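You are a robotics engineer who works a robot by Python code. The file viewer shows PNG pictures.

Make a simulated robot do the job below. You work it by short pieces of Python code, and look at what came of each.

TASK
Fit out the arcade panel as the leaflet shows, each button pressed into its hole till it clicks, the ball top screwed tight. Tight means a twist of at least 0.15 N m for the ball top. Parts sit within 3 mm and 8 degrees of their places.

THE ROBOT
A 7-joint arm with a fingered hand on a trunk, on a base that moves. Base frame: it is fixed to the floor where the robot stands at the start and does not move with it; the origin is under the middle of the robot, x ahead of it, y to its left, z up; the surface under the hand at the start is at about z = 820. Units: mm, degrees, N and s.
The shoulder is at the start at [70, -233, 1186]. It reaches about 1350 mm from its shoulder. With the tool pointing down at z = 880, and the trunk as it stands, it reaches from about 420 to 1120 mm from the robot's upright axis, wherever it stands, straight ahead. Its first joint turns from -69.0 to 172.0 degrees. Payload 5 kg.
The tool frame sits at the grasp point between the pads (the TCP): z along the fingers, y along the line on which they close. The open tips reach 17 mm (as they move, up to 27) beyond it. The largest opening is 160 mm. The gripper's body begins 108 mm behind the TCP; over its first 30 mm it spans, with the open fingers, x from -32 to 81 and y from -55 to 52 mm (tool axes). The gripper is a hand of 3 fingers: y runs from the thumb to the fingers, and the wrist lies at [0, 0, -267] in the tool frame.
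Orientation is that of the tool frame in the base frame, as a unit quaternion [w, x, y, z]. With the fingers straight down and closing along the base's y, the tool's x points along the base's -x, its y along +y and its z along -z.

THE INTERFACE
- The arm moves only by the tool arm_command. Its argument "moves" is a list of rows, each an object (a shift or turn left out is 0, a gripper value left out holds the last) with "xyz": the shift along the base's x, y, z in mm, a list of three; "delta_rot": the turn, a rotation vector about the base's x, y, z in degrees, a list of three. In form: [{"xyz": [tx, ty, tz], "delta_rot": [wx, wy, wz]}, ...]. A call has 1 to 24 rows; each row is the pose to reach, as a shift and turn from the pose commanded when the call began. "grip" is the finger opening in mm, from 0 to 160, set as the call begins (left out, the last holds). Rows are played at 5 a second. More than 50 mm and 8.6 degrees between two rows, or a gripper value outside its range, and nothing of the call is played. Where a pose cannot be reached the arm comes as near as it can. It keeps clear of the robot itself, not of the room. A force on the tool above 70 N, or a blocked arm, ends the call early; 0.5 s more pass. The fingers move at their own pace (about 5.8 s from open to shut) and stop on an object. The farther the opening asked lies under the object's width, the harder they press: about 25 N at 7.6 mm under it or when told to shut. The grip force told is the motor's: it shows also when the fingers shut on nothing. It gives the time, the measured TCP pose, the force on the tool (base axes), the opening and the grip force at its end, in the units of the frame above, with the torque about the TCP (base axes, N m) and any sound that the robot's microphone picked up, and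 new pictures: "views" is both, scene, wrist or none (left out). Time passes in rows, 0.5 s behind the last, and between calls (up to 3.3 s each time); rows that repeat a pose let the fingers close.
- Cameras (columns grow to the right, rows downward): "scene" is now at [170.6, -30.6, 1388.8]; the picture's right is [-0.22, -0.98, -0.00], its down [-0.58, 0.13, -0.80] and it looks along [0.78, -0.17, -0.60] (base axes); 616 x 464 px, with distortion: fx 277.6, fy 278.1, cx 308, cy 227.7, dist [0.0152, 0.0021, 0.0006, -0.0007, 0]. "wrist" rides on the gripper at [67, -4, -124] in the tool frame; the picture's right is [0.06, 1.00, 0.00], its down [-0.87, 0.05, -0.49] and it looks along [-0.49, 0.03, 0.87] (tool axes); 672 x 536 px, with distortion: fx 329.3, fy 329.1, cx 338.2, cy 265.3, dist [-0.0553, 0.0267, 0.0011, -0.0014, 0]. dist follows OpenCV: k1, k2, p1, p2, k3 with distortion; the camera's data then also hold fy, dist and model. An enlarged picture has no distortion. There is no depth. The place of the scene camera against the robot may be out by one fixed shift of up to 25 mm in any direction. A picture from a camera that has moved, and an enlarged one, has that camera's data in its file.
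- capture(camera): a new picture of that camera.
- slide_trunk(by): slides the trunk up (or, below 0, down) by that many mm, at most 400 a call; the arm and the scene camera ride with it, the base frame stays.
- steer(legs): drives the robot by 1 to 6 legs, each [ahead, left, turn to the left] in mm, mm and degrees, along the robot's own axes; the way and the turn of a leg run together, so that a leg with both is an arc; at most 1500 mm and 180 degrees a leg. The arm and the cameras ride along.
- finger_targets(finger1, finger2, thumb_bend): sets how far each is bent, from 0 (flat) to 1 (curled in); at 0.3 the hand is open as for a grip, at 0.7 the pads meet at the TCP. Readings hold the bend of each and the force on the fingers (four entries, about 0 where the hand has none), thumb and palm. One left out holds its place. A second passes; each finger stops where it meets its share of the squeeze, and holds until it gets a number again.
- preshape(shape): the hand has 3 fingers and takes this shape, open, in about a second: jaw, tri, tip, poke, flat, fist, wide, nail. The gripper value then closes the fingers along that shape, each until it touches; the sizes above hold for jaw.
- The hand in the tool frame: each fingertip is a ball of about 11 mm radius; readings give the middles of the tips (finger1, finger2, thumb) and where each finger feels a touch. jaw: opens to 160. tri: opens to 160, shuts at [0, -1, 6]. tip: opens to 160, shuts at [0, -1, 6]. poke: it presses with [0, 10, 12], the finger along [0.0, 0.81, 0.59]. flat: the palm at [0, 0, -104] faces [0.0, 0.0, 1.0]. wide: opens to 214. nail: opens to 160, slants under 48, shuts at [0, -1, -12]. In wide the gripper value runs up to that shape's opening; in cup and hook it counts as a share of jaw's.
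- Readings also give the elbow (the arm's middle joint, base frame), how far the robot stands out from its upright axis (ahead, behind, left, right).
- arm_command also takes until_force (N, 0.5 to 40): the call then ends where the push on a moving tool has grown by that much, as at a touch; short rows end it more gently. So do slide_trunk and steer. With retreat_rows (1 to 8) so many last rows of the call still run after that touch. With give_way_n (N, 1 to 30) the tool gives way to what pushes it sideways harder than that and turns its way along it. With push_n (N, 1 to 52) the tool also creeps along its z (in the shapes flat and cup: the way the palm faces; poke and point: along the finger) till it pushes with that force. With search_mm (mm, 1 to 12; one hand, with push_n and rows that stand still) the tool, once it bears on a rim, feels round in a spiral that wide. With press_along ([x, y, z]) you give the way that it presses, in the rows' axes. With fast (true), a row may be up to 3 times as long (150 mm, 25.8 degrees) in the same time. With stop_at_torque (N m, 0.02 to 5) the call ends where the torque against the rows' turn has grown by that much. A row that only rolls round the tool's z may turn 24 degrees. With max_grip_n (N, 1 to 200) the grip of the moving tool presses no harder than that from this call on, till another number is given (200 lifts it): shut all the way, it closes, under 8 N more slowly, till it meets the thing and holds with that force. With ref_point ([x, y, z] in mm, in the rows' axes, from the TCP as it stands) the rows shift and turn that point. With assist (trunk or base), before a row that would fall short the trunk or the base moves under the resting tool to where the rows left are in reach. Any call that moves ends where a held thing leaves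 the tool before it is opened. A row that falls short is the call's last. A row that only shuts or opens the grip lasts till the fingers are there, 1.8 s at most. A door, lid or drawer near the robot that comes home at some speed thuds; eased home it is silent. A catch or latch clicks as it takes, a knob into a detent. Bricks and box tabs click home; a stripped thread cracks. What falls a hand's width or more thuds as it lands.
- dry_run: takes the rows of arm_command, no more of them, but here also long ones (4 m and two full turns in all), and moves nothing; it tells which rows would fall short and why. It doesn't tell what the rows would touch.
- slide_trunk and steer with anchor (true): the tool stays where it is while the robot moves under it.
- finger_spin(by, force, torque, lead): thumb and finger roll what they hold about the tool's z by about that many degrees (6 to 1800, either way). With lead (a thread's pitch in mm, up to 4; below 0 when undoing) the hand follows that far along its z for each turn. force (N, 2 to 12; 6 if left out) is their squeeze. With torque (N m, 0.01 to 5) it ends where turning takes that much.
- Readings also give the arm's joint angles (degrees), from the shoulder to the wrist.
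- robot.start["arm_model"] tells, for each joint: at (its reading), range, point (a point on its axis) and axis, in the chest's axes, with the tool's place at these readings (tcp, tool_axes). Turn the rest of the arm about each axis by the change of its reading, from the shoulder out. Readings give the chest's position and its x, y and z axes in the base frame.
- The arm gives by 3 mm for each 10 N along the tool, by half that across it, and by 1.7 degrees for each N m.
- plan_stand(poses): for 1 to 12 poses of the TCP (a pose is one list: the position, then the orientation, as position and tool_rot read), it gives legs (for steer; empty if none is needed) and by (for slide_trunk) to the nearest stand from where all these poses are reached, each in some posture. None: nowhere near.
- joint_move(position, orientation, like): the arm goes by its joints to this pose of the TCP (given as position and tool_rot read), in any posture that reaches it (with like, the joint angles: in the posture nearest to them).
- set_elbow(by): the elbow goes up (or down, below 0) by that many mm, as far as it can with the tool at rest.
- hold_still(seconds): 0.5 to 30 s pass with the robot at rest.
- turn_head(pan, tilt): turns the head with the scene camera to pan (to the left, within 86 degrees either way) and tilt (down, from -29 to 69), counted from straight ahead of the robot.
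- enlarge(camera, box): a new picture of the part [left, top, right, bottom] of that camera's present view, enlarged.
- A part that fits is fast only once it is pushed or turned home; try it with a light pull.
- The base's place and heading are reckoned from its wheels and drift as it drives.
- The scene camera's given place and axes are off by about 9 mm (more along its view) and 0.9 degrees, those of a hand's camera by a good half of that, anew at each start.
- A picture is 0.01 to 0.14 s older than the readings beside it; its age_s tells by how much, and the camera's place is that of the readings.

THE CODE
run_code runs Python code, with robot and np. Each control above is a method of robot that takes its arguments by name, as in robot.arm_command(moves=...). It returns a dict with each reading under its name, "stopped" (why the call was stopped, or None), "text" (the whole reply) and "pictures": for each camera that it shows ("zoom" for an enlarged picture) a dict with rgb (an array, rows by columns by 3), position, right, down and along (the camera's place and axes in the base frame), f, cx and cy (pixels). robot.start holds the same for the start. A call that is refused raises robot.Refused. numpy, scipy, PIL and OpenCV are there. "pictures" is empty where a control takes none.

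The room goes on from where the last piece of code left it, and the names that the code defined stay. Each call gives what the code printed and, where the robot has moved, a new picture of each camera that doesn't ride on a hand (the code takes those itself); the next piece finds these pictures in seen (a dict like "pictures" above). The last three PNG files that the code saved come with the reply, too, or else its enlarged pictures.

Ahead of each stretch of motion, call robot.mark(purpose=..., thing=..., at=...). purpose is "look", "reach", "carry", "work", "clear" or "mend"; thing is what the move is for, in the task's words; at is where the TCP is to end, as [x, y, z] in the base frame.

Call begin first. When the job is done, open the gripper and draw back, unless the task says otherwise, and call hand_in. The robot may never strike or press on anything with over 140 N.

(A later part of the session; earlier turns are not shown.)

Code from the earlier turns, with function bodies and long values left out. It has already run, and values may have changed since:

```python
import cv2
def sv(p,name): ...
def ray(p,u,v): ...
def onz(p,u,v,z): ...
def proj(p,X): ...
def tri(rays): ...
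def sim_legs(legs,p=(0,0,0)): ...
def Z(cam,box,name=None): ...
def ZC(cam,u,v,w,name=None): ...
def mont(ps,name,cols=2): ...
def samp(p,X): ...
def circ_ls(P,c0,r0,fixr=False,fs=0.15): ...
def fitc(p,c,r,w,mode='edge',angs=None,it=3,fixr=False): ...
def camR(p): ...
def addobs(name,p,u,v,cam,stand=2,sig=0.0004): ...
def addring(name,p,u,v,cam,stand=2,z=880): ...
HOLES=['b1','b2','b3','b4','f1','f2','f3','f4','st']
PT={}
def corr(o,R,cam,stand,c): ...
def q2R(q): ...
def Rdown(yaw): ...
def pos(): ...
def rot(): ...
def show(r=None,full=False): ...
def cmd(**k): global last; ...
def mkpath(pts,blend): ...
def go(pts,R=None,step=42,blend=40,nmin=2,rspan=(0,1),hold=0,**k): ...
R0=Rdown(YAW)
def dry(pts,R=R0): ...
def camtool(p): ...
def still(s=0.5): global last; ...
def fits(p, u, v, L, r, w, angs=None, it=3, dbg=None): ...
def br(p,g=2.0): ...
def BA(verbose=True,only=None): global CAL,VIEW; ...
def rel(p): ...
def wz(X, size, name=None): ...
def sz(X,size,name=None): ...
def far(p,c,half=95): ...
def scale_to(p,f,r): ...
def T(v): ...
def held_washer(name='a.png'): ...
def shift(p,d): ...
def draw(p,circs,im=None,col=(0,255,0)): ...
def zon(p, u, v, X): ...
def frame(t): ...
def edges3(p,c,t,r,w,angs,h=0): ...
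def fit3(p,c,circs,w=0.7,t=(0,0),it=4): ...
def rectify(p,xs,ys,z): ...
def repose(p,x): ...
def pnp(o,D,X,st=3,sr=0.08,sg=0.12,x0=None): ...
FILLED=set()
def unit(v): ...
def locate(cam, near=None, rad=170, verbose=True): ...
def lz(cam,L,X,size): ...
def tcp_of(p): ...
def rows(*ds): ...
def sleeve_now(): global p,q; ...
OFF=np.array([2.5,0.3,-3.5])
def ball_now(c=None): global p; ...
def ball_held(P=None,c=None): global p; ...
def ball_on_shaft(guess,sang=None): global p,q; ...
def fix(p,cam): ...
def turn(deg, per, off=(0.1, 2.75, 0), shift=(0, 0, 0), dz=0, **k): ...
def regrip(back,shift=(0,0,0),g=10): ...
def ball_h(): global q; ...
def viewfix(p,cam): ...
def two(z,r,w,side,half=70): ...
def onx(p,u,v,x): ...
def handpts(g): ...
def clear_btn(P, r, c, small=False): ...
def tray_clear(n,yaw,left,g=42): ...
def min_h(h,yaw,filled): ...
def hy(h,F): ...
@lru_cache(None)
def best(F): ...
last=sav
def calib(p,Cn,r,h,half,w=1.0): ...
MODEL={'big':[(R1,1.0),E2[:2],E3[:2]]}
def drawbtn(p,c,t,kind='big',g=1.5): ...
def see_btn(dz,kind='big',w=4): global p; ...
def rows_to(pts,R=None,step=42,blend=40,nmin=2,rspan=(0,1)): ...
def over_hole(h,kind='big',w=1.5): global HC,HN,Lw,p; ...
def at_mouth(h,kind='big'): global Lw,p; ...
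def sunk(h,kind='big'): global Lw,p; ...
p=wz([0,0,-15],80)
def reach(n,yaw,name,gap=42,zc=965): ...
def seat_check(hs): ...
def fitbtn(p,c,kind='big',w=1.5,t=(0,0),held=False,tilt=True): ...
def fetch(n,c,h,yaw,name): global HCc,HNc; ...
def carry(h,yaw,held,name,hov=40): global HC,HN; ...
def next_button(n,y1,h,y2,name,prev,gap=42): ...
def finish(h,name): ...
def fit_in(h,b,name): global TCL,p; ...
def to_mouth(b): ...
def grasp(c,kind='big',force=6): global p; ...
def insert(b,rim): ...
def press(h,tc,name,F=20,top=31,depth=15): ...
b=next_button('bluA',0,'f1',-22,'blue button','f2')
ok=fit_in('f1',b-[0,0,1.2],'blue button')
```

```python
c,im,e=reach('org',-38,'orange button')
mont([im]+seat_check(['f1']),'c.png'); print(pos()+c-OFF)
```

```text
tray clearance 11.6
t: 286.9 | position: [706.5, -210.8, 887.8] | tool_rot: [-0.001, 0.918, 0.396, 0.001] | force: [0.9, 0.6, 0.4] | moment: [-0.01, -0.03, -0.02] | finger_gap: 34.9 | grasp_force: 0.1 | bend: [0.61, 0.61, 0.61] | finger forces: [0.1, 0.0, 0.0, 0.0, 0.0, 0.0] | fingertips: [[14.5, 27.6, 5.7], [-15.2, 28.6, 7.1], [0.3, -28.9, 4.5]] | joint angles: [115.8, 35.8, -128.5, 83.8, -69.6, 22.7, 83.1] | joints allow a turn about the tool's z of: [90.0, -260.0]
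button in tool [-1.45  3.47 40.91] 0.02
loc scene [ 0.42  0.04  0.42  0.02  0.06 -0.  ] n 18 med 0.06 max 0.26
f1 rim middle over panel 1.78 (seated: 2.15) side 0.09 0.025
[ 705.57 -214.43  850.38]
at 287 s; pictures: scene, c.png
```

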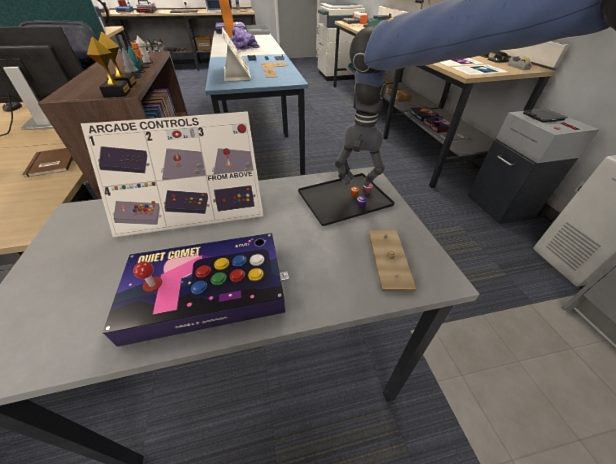

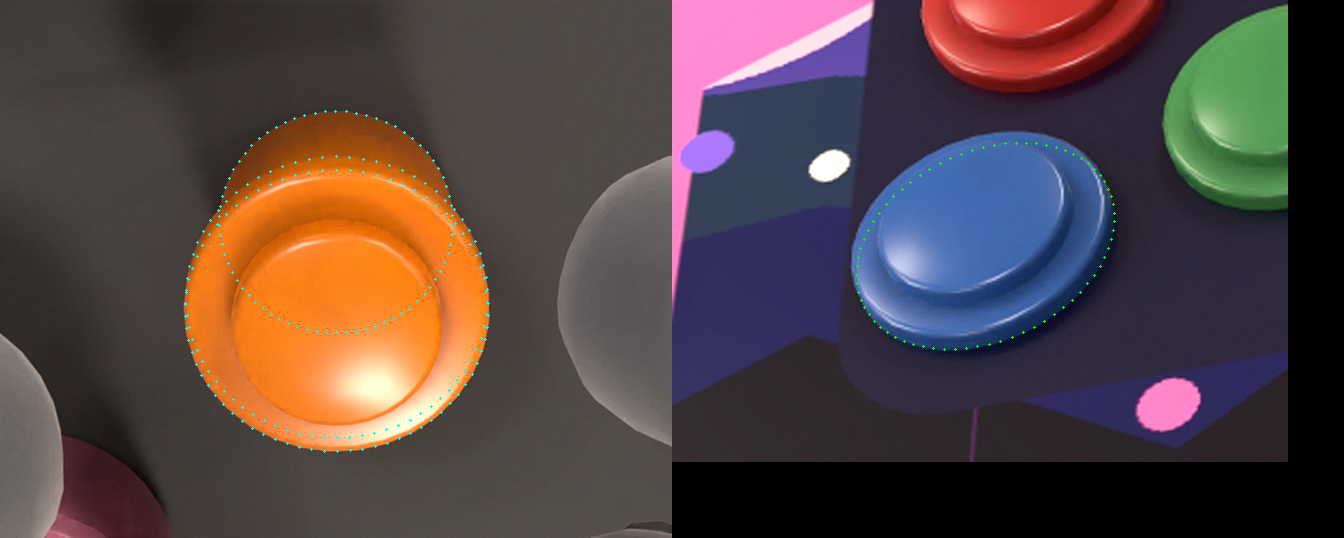

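```python
b=fetch('org',c,'st',-15,'orange button')
```

```text
t: 288.2 | position: [705.2, -209.6, 854.8] | tool_rot: [-0.001, 0.918, 0.396, 0.001] | force: [0.6, -0.6, -0.6] | moment: [0.02, 0.0, 0.02] | finger_gap: 34.9 | grasp_force: 0.1 | bend: [0.61, 0.61, 0.61] | finger forces: [0.1, 0.0, 0.0, 0.1, 0.0, 0.0] | fingertips: [[14.5, 27.6, 5.7], [-15.2, 28.6, 7.1], [0.3, -28.9, 4.5]] | joint angles: [113.2, 36.1, -128.2, 83.7, -68.1, 20.8, 83.4] | joints allow a turn about the tool's z of: [90.0, -260.0]
button in tool [-0.76  4.34  6.27] 0.019
t: 289.7 | position: [705.1, -209.6, 855.2] | tool_rot: [-0.001, 0.918, 0.396, 0.001] | force: [0.3, -0.1, 0.0] | mean force: [-0.39, 0.05, -0.16] | moment: [-0.01, 0.01, 0.0] | finger_gap: 19.0 | grasp_force: 4.4 | bend: [0.66, 0.66, 0.65] | finger forces: [1.2, 2.3, 0.0, 0.0, 3.5, 0.0] | fingertips: [[15.2, 19.4, 5.7], [-15.0, 17.8, 6.5], [0.6, -22.1, 4.1]] | touch: [[8.6, 12.7, 6.1], [-8.4, 10.5, 5.0], [-0.2, -11.8, 4.3]] | joint angles: [113.2, 36.1, -128.2, 83.7, -68.1, 20.8, 83.4] | joints allow a turn about the tool's z of: [90.0, -260.0]
held [0.27 2.46 6.23] [ 1.05 -0.34] 0.015
t: 293.7 | position: [1053.8, -36.4, 919.7] | tool_rot: [0.001, 0.822, 0.57, 0.005] | force: [0.0, 0.2, -1.1] | moment: [-0.03, 0.01, 0.01] | finger_gap: 18.8 | grasp_force: 6.4 | bend: [0.66, 0.66, 0.65] | finger forces: [2.2, 3.2, 0.0, 0.0, 5.1, 0.0] | fingertips: [[15.2, 19.4, 5.7], [-15.0, 17.8, 6.5], [-0.6, -21.0, 3.8]] | touch: [[9.4, 13.4, 5.3], [-10.0, 10.8, 5.9], [0.7, -11.7, 5.4]] | joint angles: [117.9, 22.0, -114.5, 112.9, -67.4, 18.6, 104.1] | joints allow a turn about the tool's z of: [70.0, -280.0]
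loc wrist [0.41 0.33 0.26 0.   0.   0.02] n 2 med 0.04 max 0.04
rim [ 0.75 -2.17 35.23] bottom [ 0.57 -2.13 12.03] tilt [ 0.45 -0.08] fit 0.039 tool [-0.32  2.51  7.57] off [ 3.45 -0.38 -4.86] ring [-0.14  0.23  0.  ] 0.02
at 294 s; pictures: scene, a.png, b.png
```

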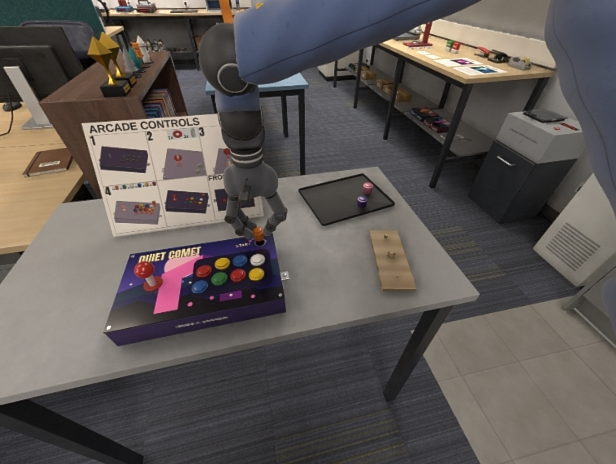

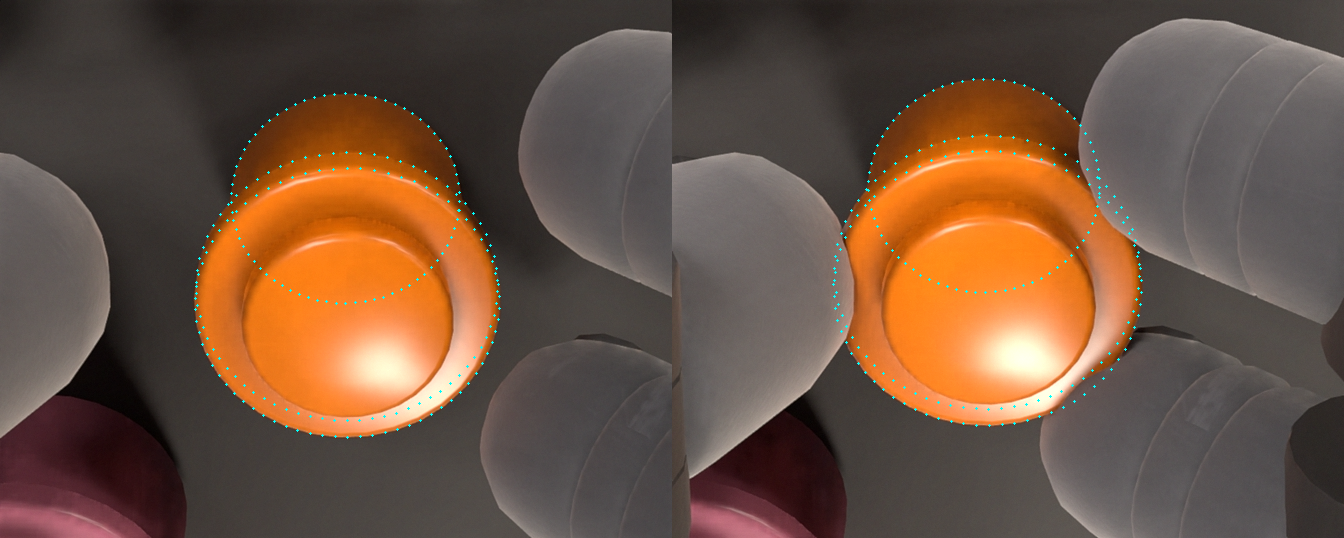

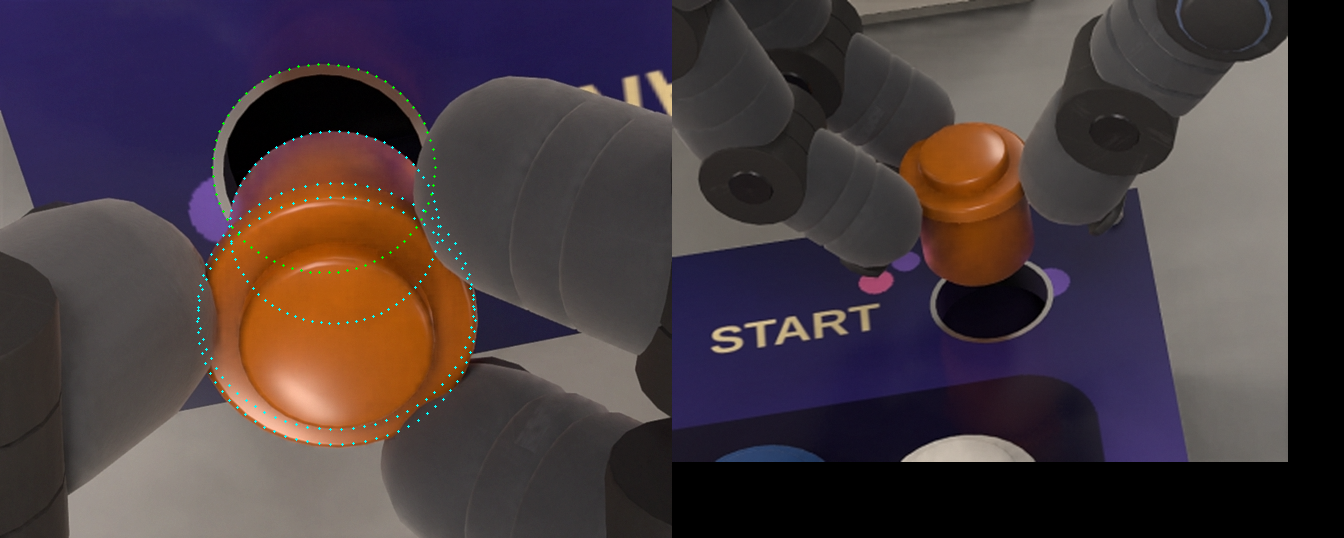

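```python
HCc=HCc*(121.4+6.35)/(121.4+7.57); HC=T(p['position']+camR(p)@HCc-tcp_of(p)); print(HC)
def cross_check(h,kind):
    cw=p['position']+camR(p)@HCc; n=camR(p)@HNc; r3,h3=MODEL[kind][2]; bw=cw+n*h3
    Ls=locate('scene',PT[h],160); q=lz('scene',Ls,bw,60)
    f=fitc(q,bw,r3,1.5,angs=far(q,bw,70)+180,fixr=True,it=3)
    # slide the wrist camera along its ray to the hole till the two views agree
    u=unit(PT[h]-p['position']); X,er=tri([(bw,u),(q['position'],unit(f[0]-q['position']))])
    print('wrist alone',bw-PT[h]-[0,0,.9],'with scene',X-PT[h]-[0,0,.9],np.round(er,2)); return X-PT[h]-[0,0,.9]
b=cross_check('st','small')
```

```text
[0.32 2.48 6.35]
loc scene [ 0.25 -0.27  0.11  0.02  0.02 -0.01] n 9 med 0.06 max 0.10
wrist alone [ 0.62 -1.3  13.27] with scene [ 0.64 -1.2  13.54] [0.01 0.01]
at 294 s; pictures: 1122_zoom.png, 1123_zoom.png, 1125_zoom.png
```

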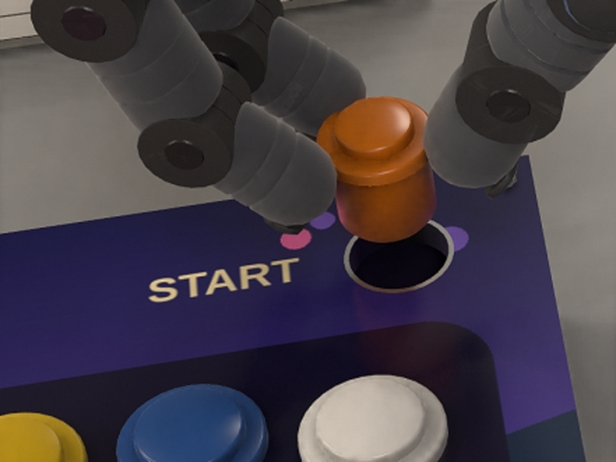

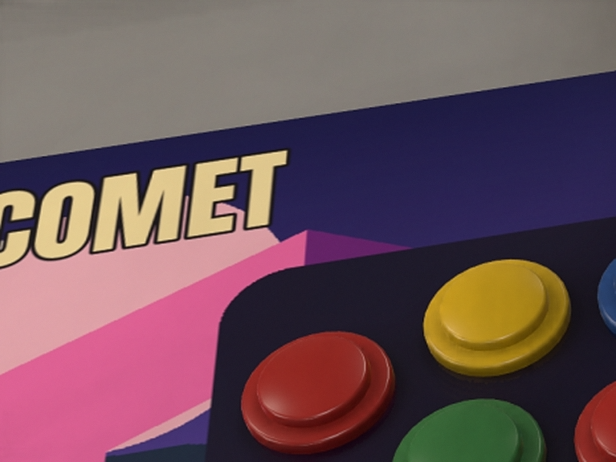

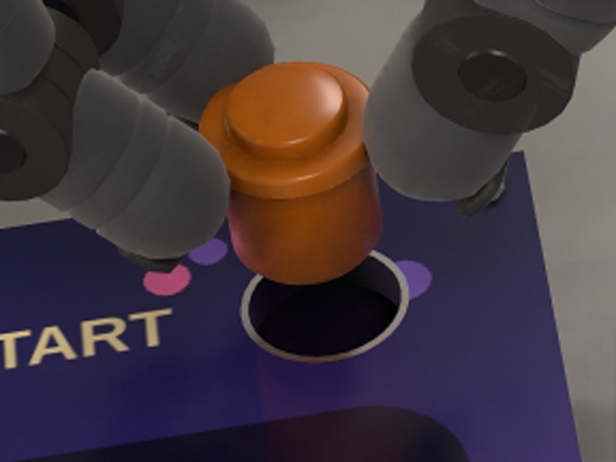

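```python
to_mouth(b*[.85,.85,1]-[0,0,.3])
b1_,rim,im1=at_mouth('st','small'); b=cross_check('st','small')
mont([im1,sz(PT['st']+[0,0,15],90)['rgb']],'a.png')
```

```text
t: 294.8 | position: [1052.6, -36.3, 908.0] | tool_rot: [0.0, 0.822, 0.57, 0.004] | force: [0.1, 0.3, -0.3] | moment: [0.01, 0.01, 0.02] | finger_gap: 18.8 | grasp_force: 5.9 | bend: [0.66, 0.66, 0.65] | finger forces: [2.2, 3.3, 0.0, 0.0, 5.2, 0.0] | fingertips: [[15.2, 19.4, 5.7], [-15.0, 17.8, 6.5], [-0.6, -21.0, 3.8]] | touch: [[9.7, 12.4, 6.0], [-10.3, 11.0, 6.3], [0.4, -12.3, 4.1]] | joint angles: [117.0, 22.0, -114.8, 113.1, -67.1, 17.5, 104.3] | joints allow a turn about the tool's z of: [70.0, -280.0]
locate failed wrist [23]
rim [ 0.21 -0.6  23.29] bottom [ 0.01 -0.56  0.09] ring [-0.18 -0.43  0.  ] 0.023
loc scene [ 0.14 -0.26  0.04  0.02  0.01 -0.01] n 7 med 0.06 max 0.07
wrist alone [-0.16 -1.    0.11] with scene [-0.01 -0.8   0.55] [0.1 0.1]
at 295 s; pictures: scene, a.png
```

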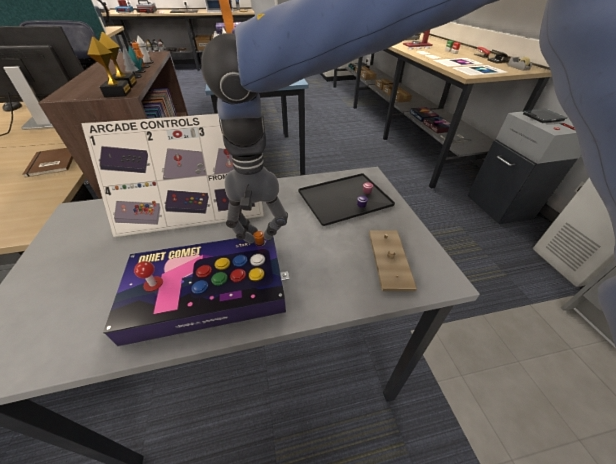

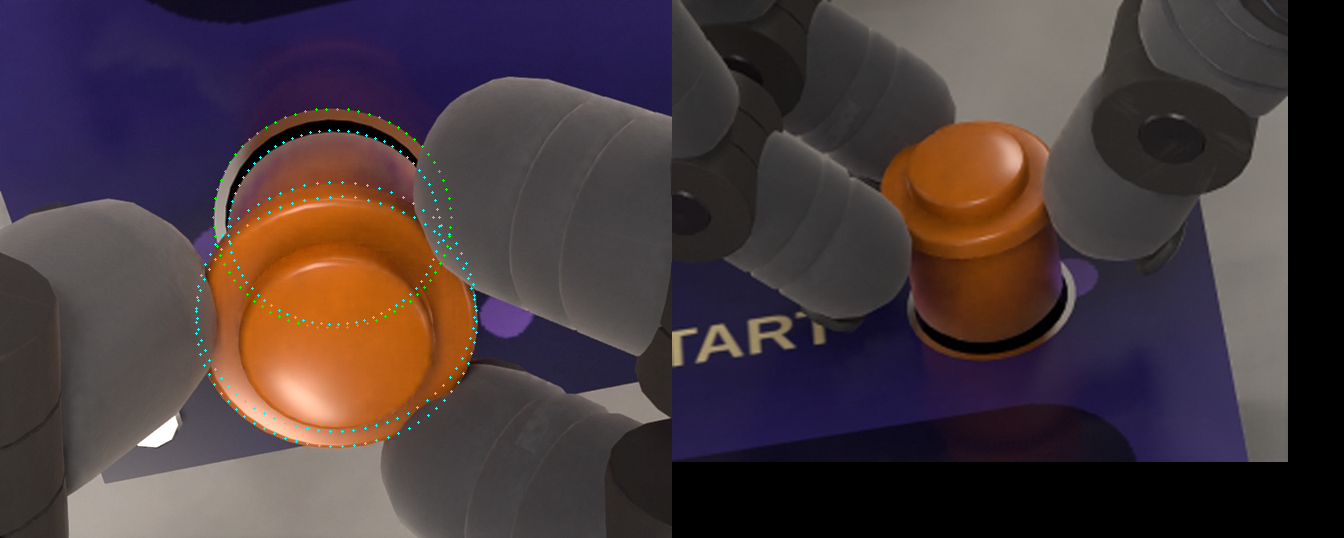

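```python
insert(np.array([0.05,-0.3,1.3]),np.array([0,0,24.5]))
if not last['stopped']:
    cmd(moves=rows([0,0,0]),grip=29); show()
    z,TCL,im2=sunk('st','small'); q=sz(PT['st']+[0,0,10],90); mont([im2,q['rgb']],'a.png')
    tc=np.r_[-rot().apply(HC)[:2],21.3]; print(tc,TCL)
    if z<7: press('st',tc,'orange button',depth=17); FILLED.add('st')
```

```text
t: 296.5 | position: [1053.1, -35.7, 900.7] | tool_rot: [0.0, 0.821, 0.57, 0.005] | force: [-0.5, 0.4, -0.4] | moment: [0.0, 0.01, 0.03] | finger_gap: 18.8 | grasp_force: 5.7 | bend: [0.66, 0.66, 0.65] | finger forces: [2.2, 3.3, 0.1, 0.0, 5.1, 0.0] | fingertips: [[15.2, 19.4, 5.7], [-15.0, 17.8, 6.5], [-0.6, -21.0, 3.8]] | touch: [[9.1, 12.5, 5.8], [-9.9, 11.1, 6.0], [0.9, -11.5, 4.6]] | joint angles: [116.3, 22.0, -115.0, 113.1, -66.9, 16.8, 104.3] | joints allow a turn about the tool's z of: [70.0, -280.0]
t: 297.8 | position: [1053.2, -35.8, 900.6] | tool_rot: [0.0, 0.821, 0.57, 0.005] | force: [-0.3, -0.3, 0.9] | mean force: [-0.17, 0.15, -0.26] | moment: [0.01, 0.01, 0.02] | finger_gap: 28.5 | grasp_force: 0.1 | bend: [0.63, 0.63, 0.63] | finger forces: [0.0, 0.1, 0.0, 0.0, 0.1, 0.0] | fingertips: [[15.8, 24.7, 6.5], [-14.4, 25.6, 6.2], [-0.1, -26.2, 4.8]] | joint angles: [116.3, 22.0, -115.0, 113.1, -66.9, 16.8, 104.3] | joints allow a turn about the tool's z of: [70.0, -280.0]
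locate failed wrist []
rim height 3.0 tcp [-1.51 -0.51 21.47]
[-2.49  0.53 21.3 ] [-1.51 -0.51 21.47]
t: 299.1 | position: [1053.3, -35.1, 909.0] | tool_rot: [0.0, 0.821, 0.57, 0.005] | force: [-0.4, 0.3, -0.4] | mean force: [0.19, 0.26, -0.03] | moment: [0.01, -0.01, 0.0] | finger_gap: 0.2 | grasp_force: 0.1 | bend: [0.7, 0.7, 0.69] | finger forces: [0.0, 0.1, 0.0, 0.1, 0.0, 0.1] | fingertips: [[15.3, 9.0, 6.1], [-15.1, 9.2, 7.7], [-0.9, -13.5, 4.2]] | joint angles: [117.3, 21.8, -115.1, 113.1, -66.7, 17.8, 104.5] | joints allow a turn about the tool's z of: [70.0, -280.0]
t: 301.6 | position: [1054.0, -37.6, 902.1] | tool_rot: [0.0, 0.822, 0.57, 0.005] | force: [0.0, -2.0, 2.8] | moment: [-0.01, 0.04, -0.01] | finger_gap: 0.2 | grasp_force: 24.6 | bend: [0.73, 0.73, 0.73] | finger forces: [0.0, 0.0, 0.0, 0.0, 0.0, 0.1] | fingertips: [[15.4, 3.0, 4.4], [-14.7, 3.6, 5.4], [-0.5, -4.5, 1.6]] | joint angles: [116.6, 21.7, -115.0, 112.9, -66.8, 17.2, 104.3] | joints allow a turn about the tool's z of: [70.0, -280.0] | heard: snap | stopped in row 10: the force on the tool changed by as much as was asked; the commanded pose now lies on the row's line, as far along as the tool got
at 302 s; pictures: scene, a.png
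```

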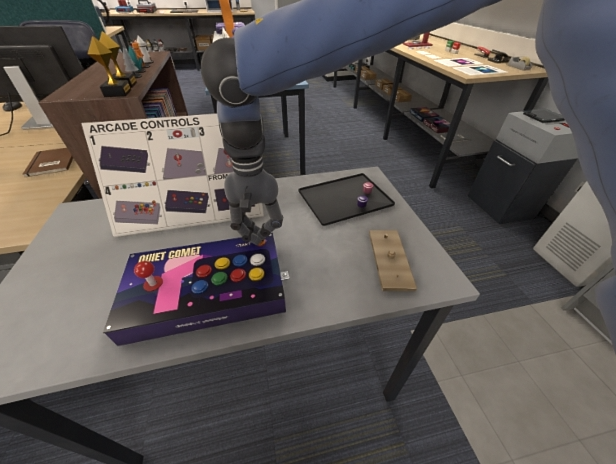

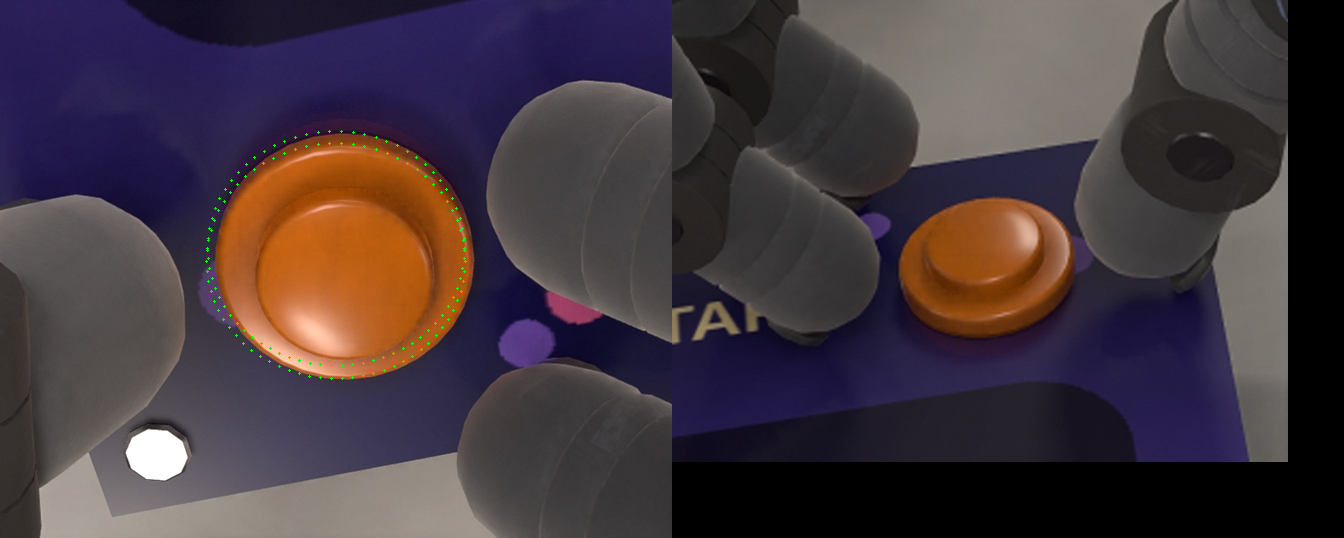

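```python
robot.mark(purpose='clear',thing='arcade panel',at=[890,0,1080])
p0=pos(); go([[p0[0],p0[1],1010],[890,0,1080]],R0,step=30,blend=[(60,90)],rspan=(0.15,1),grip=110); show()
ims=seat_check(HOLES); mont([cv2.resize(i,None,fx=.6,fy=.6,interpolation=cv2.INTER_AREA) for i in ims],'c.png',3)
BH=49; ball_h()
Ls=locate('scene',PT['shB'],150); pz=lz('scene',Ls,PT['shB'],70); c=PT['shB']+[0,0,2]; f=fitc(pz,c,19,1.2,angs=np.r_[far(pz,c,25)+65,far(pz,c,25)-65],fixr=True); print('washer',f[0]-PT['shB'],f[2])
Z('scene',[70,105,410,360],'b.png')
```

```text
t: 304.8 | position: [890.3, 2.2, 1078.8] | tool_rot: [0.0, 0.741, 0.672, 0.003] | force: [0.1, 0.1, 0.2] | moment: [0.04, -0.01, -0.01] | finger_gap: 108.3 | grasp_force: 0.1 | bend: [0.43, 0.43, 0.43] | finger forces: [0.0, 0.1, 0.1, 0.0, 0.0, 0.0] | fingertips: [[15.0, 65.3, 5.6], [-14.9, 65.1, 6.9], [0.2, -66.2, 4.9]] | joint angles: [136.4, 36.6, -120.1, 117.4, -73.3, 31.9, 75.8] | joints allow a turn about the tool's z of: [90.0, -250.0]
loc scene [ 0.14 -0.31  0.58  0.05  0.02 -0.01] n 17 med 0.06 max 0.28
b1 rim middle over panel 1.85 (seated: 2.15) side 0.08 0.02
b2 rim middle over panel 1.77 (seated: 2.15) side 0.02 0.024
b3 rim middle over panel 1.70 (seated: 2.15) side 0.01 0.063
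b4 rim middle over panel 1.69 (seated: 2.15) side 0.08 0.023
f1 rim middle over panel 1.80 (seated: 2.15) side 0.11 0.024
f2 rim middle over panel 1.76 (seated: 2.15) side 0.04 0.026
f3 rim middle over panel 1.65 (seated: 2.15) side 0.01 0.055
f4 rim middle over panel 1.67 (seated: 2.15) side 0.10 0.024
st rim middle over panel 1.67 (seated: 2.15) side 0.04 0.06
ball height [ 0.09  0.04 49.02] 17.46855886375748
loc scene [-0.3  -0.44 -0.02  0.03 -0.02  0.02] n 17 med 0.06 max 1.97
washer [-0.08 -0.47  2.  ] 0.023966244876254095
at 305 s; pictures: scene, c.png, a.png, b.png
```

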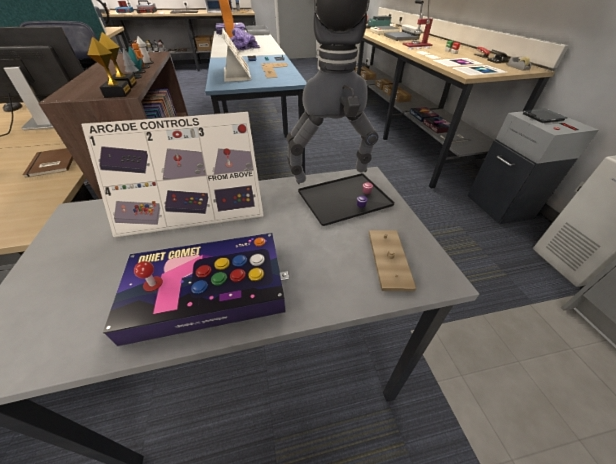

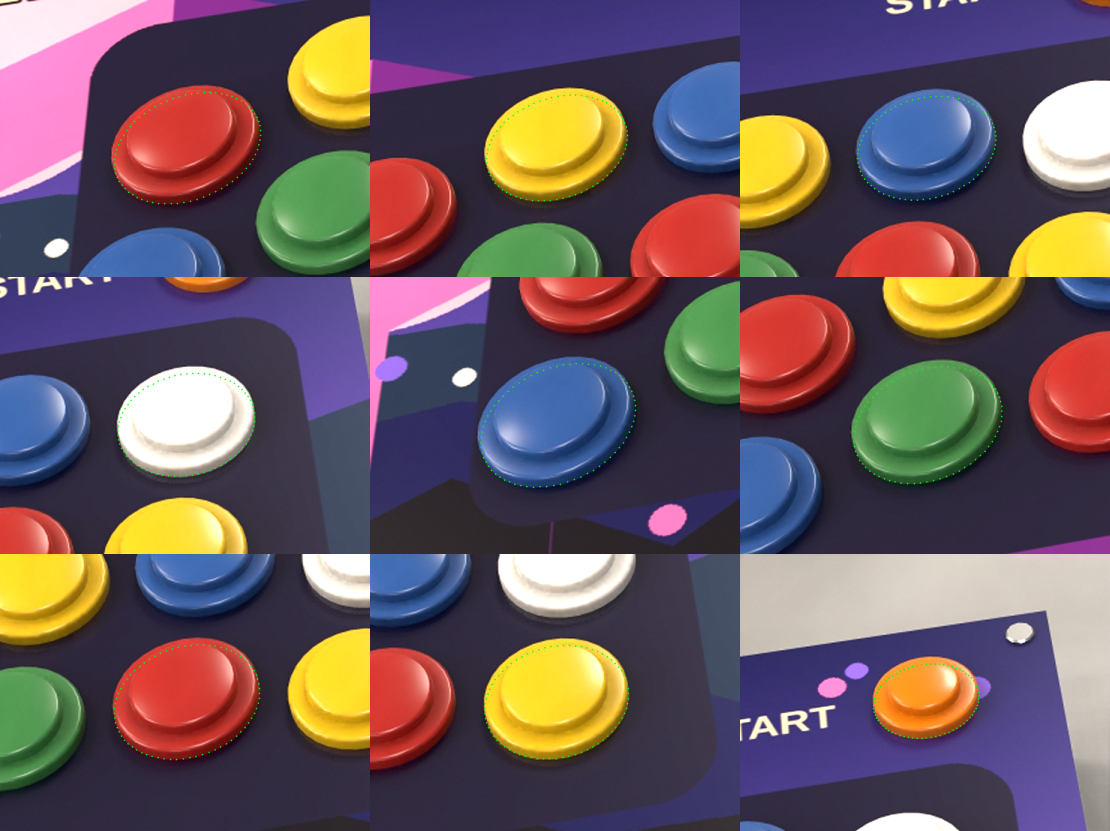

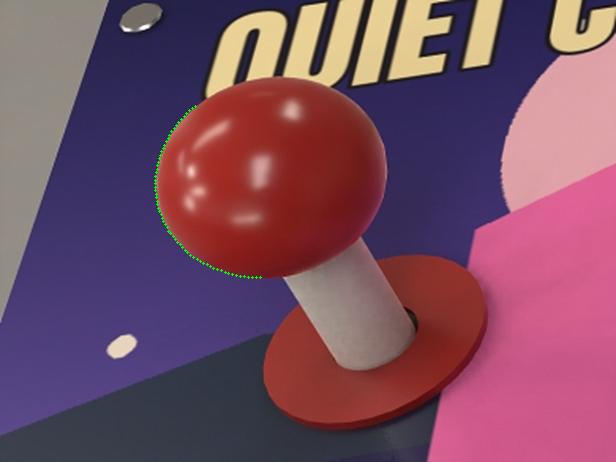

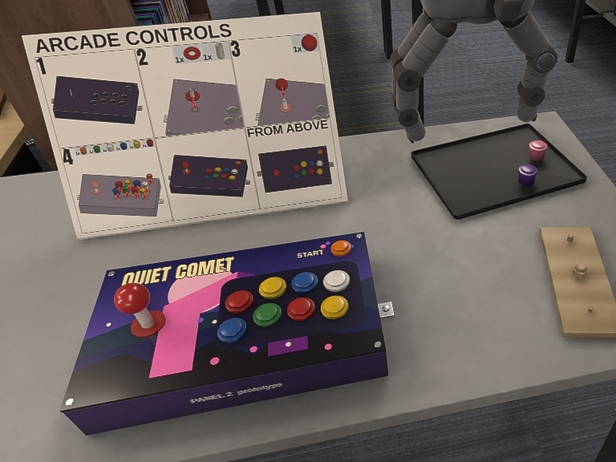

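Request:
hand_in()

```text
Handed in.
```

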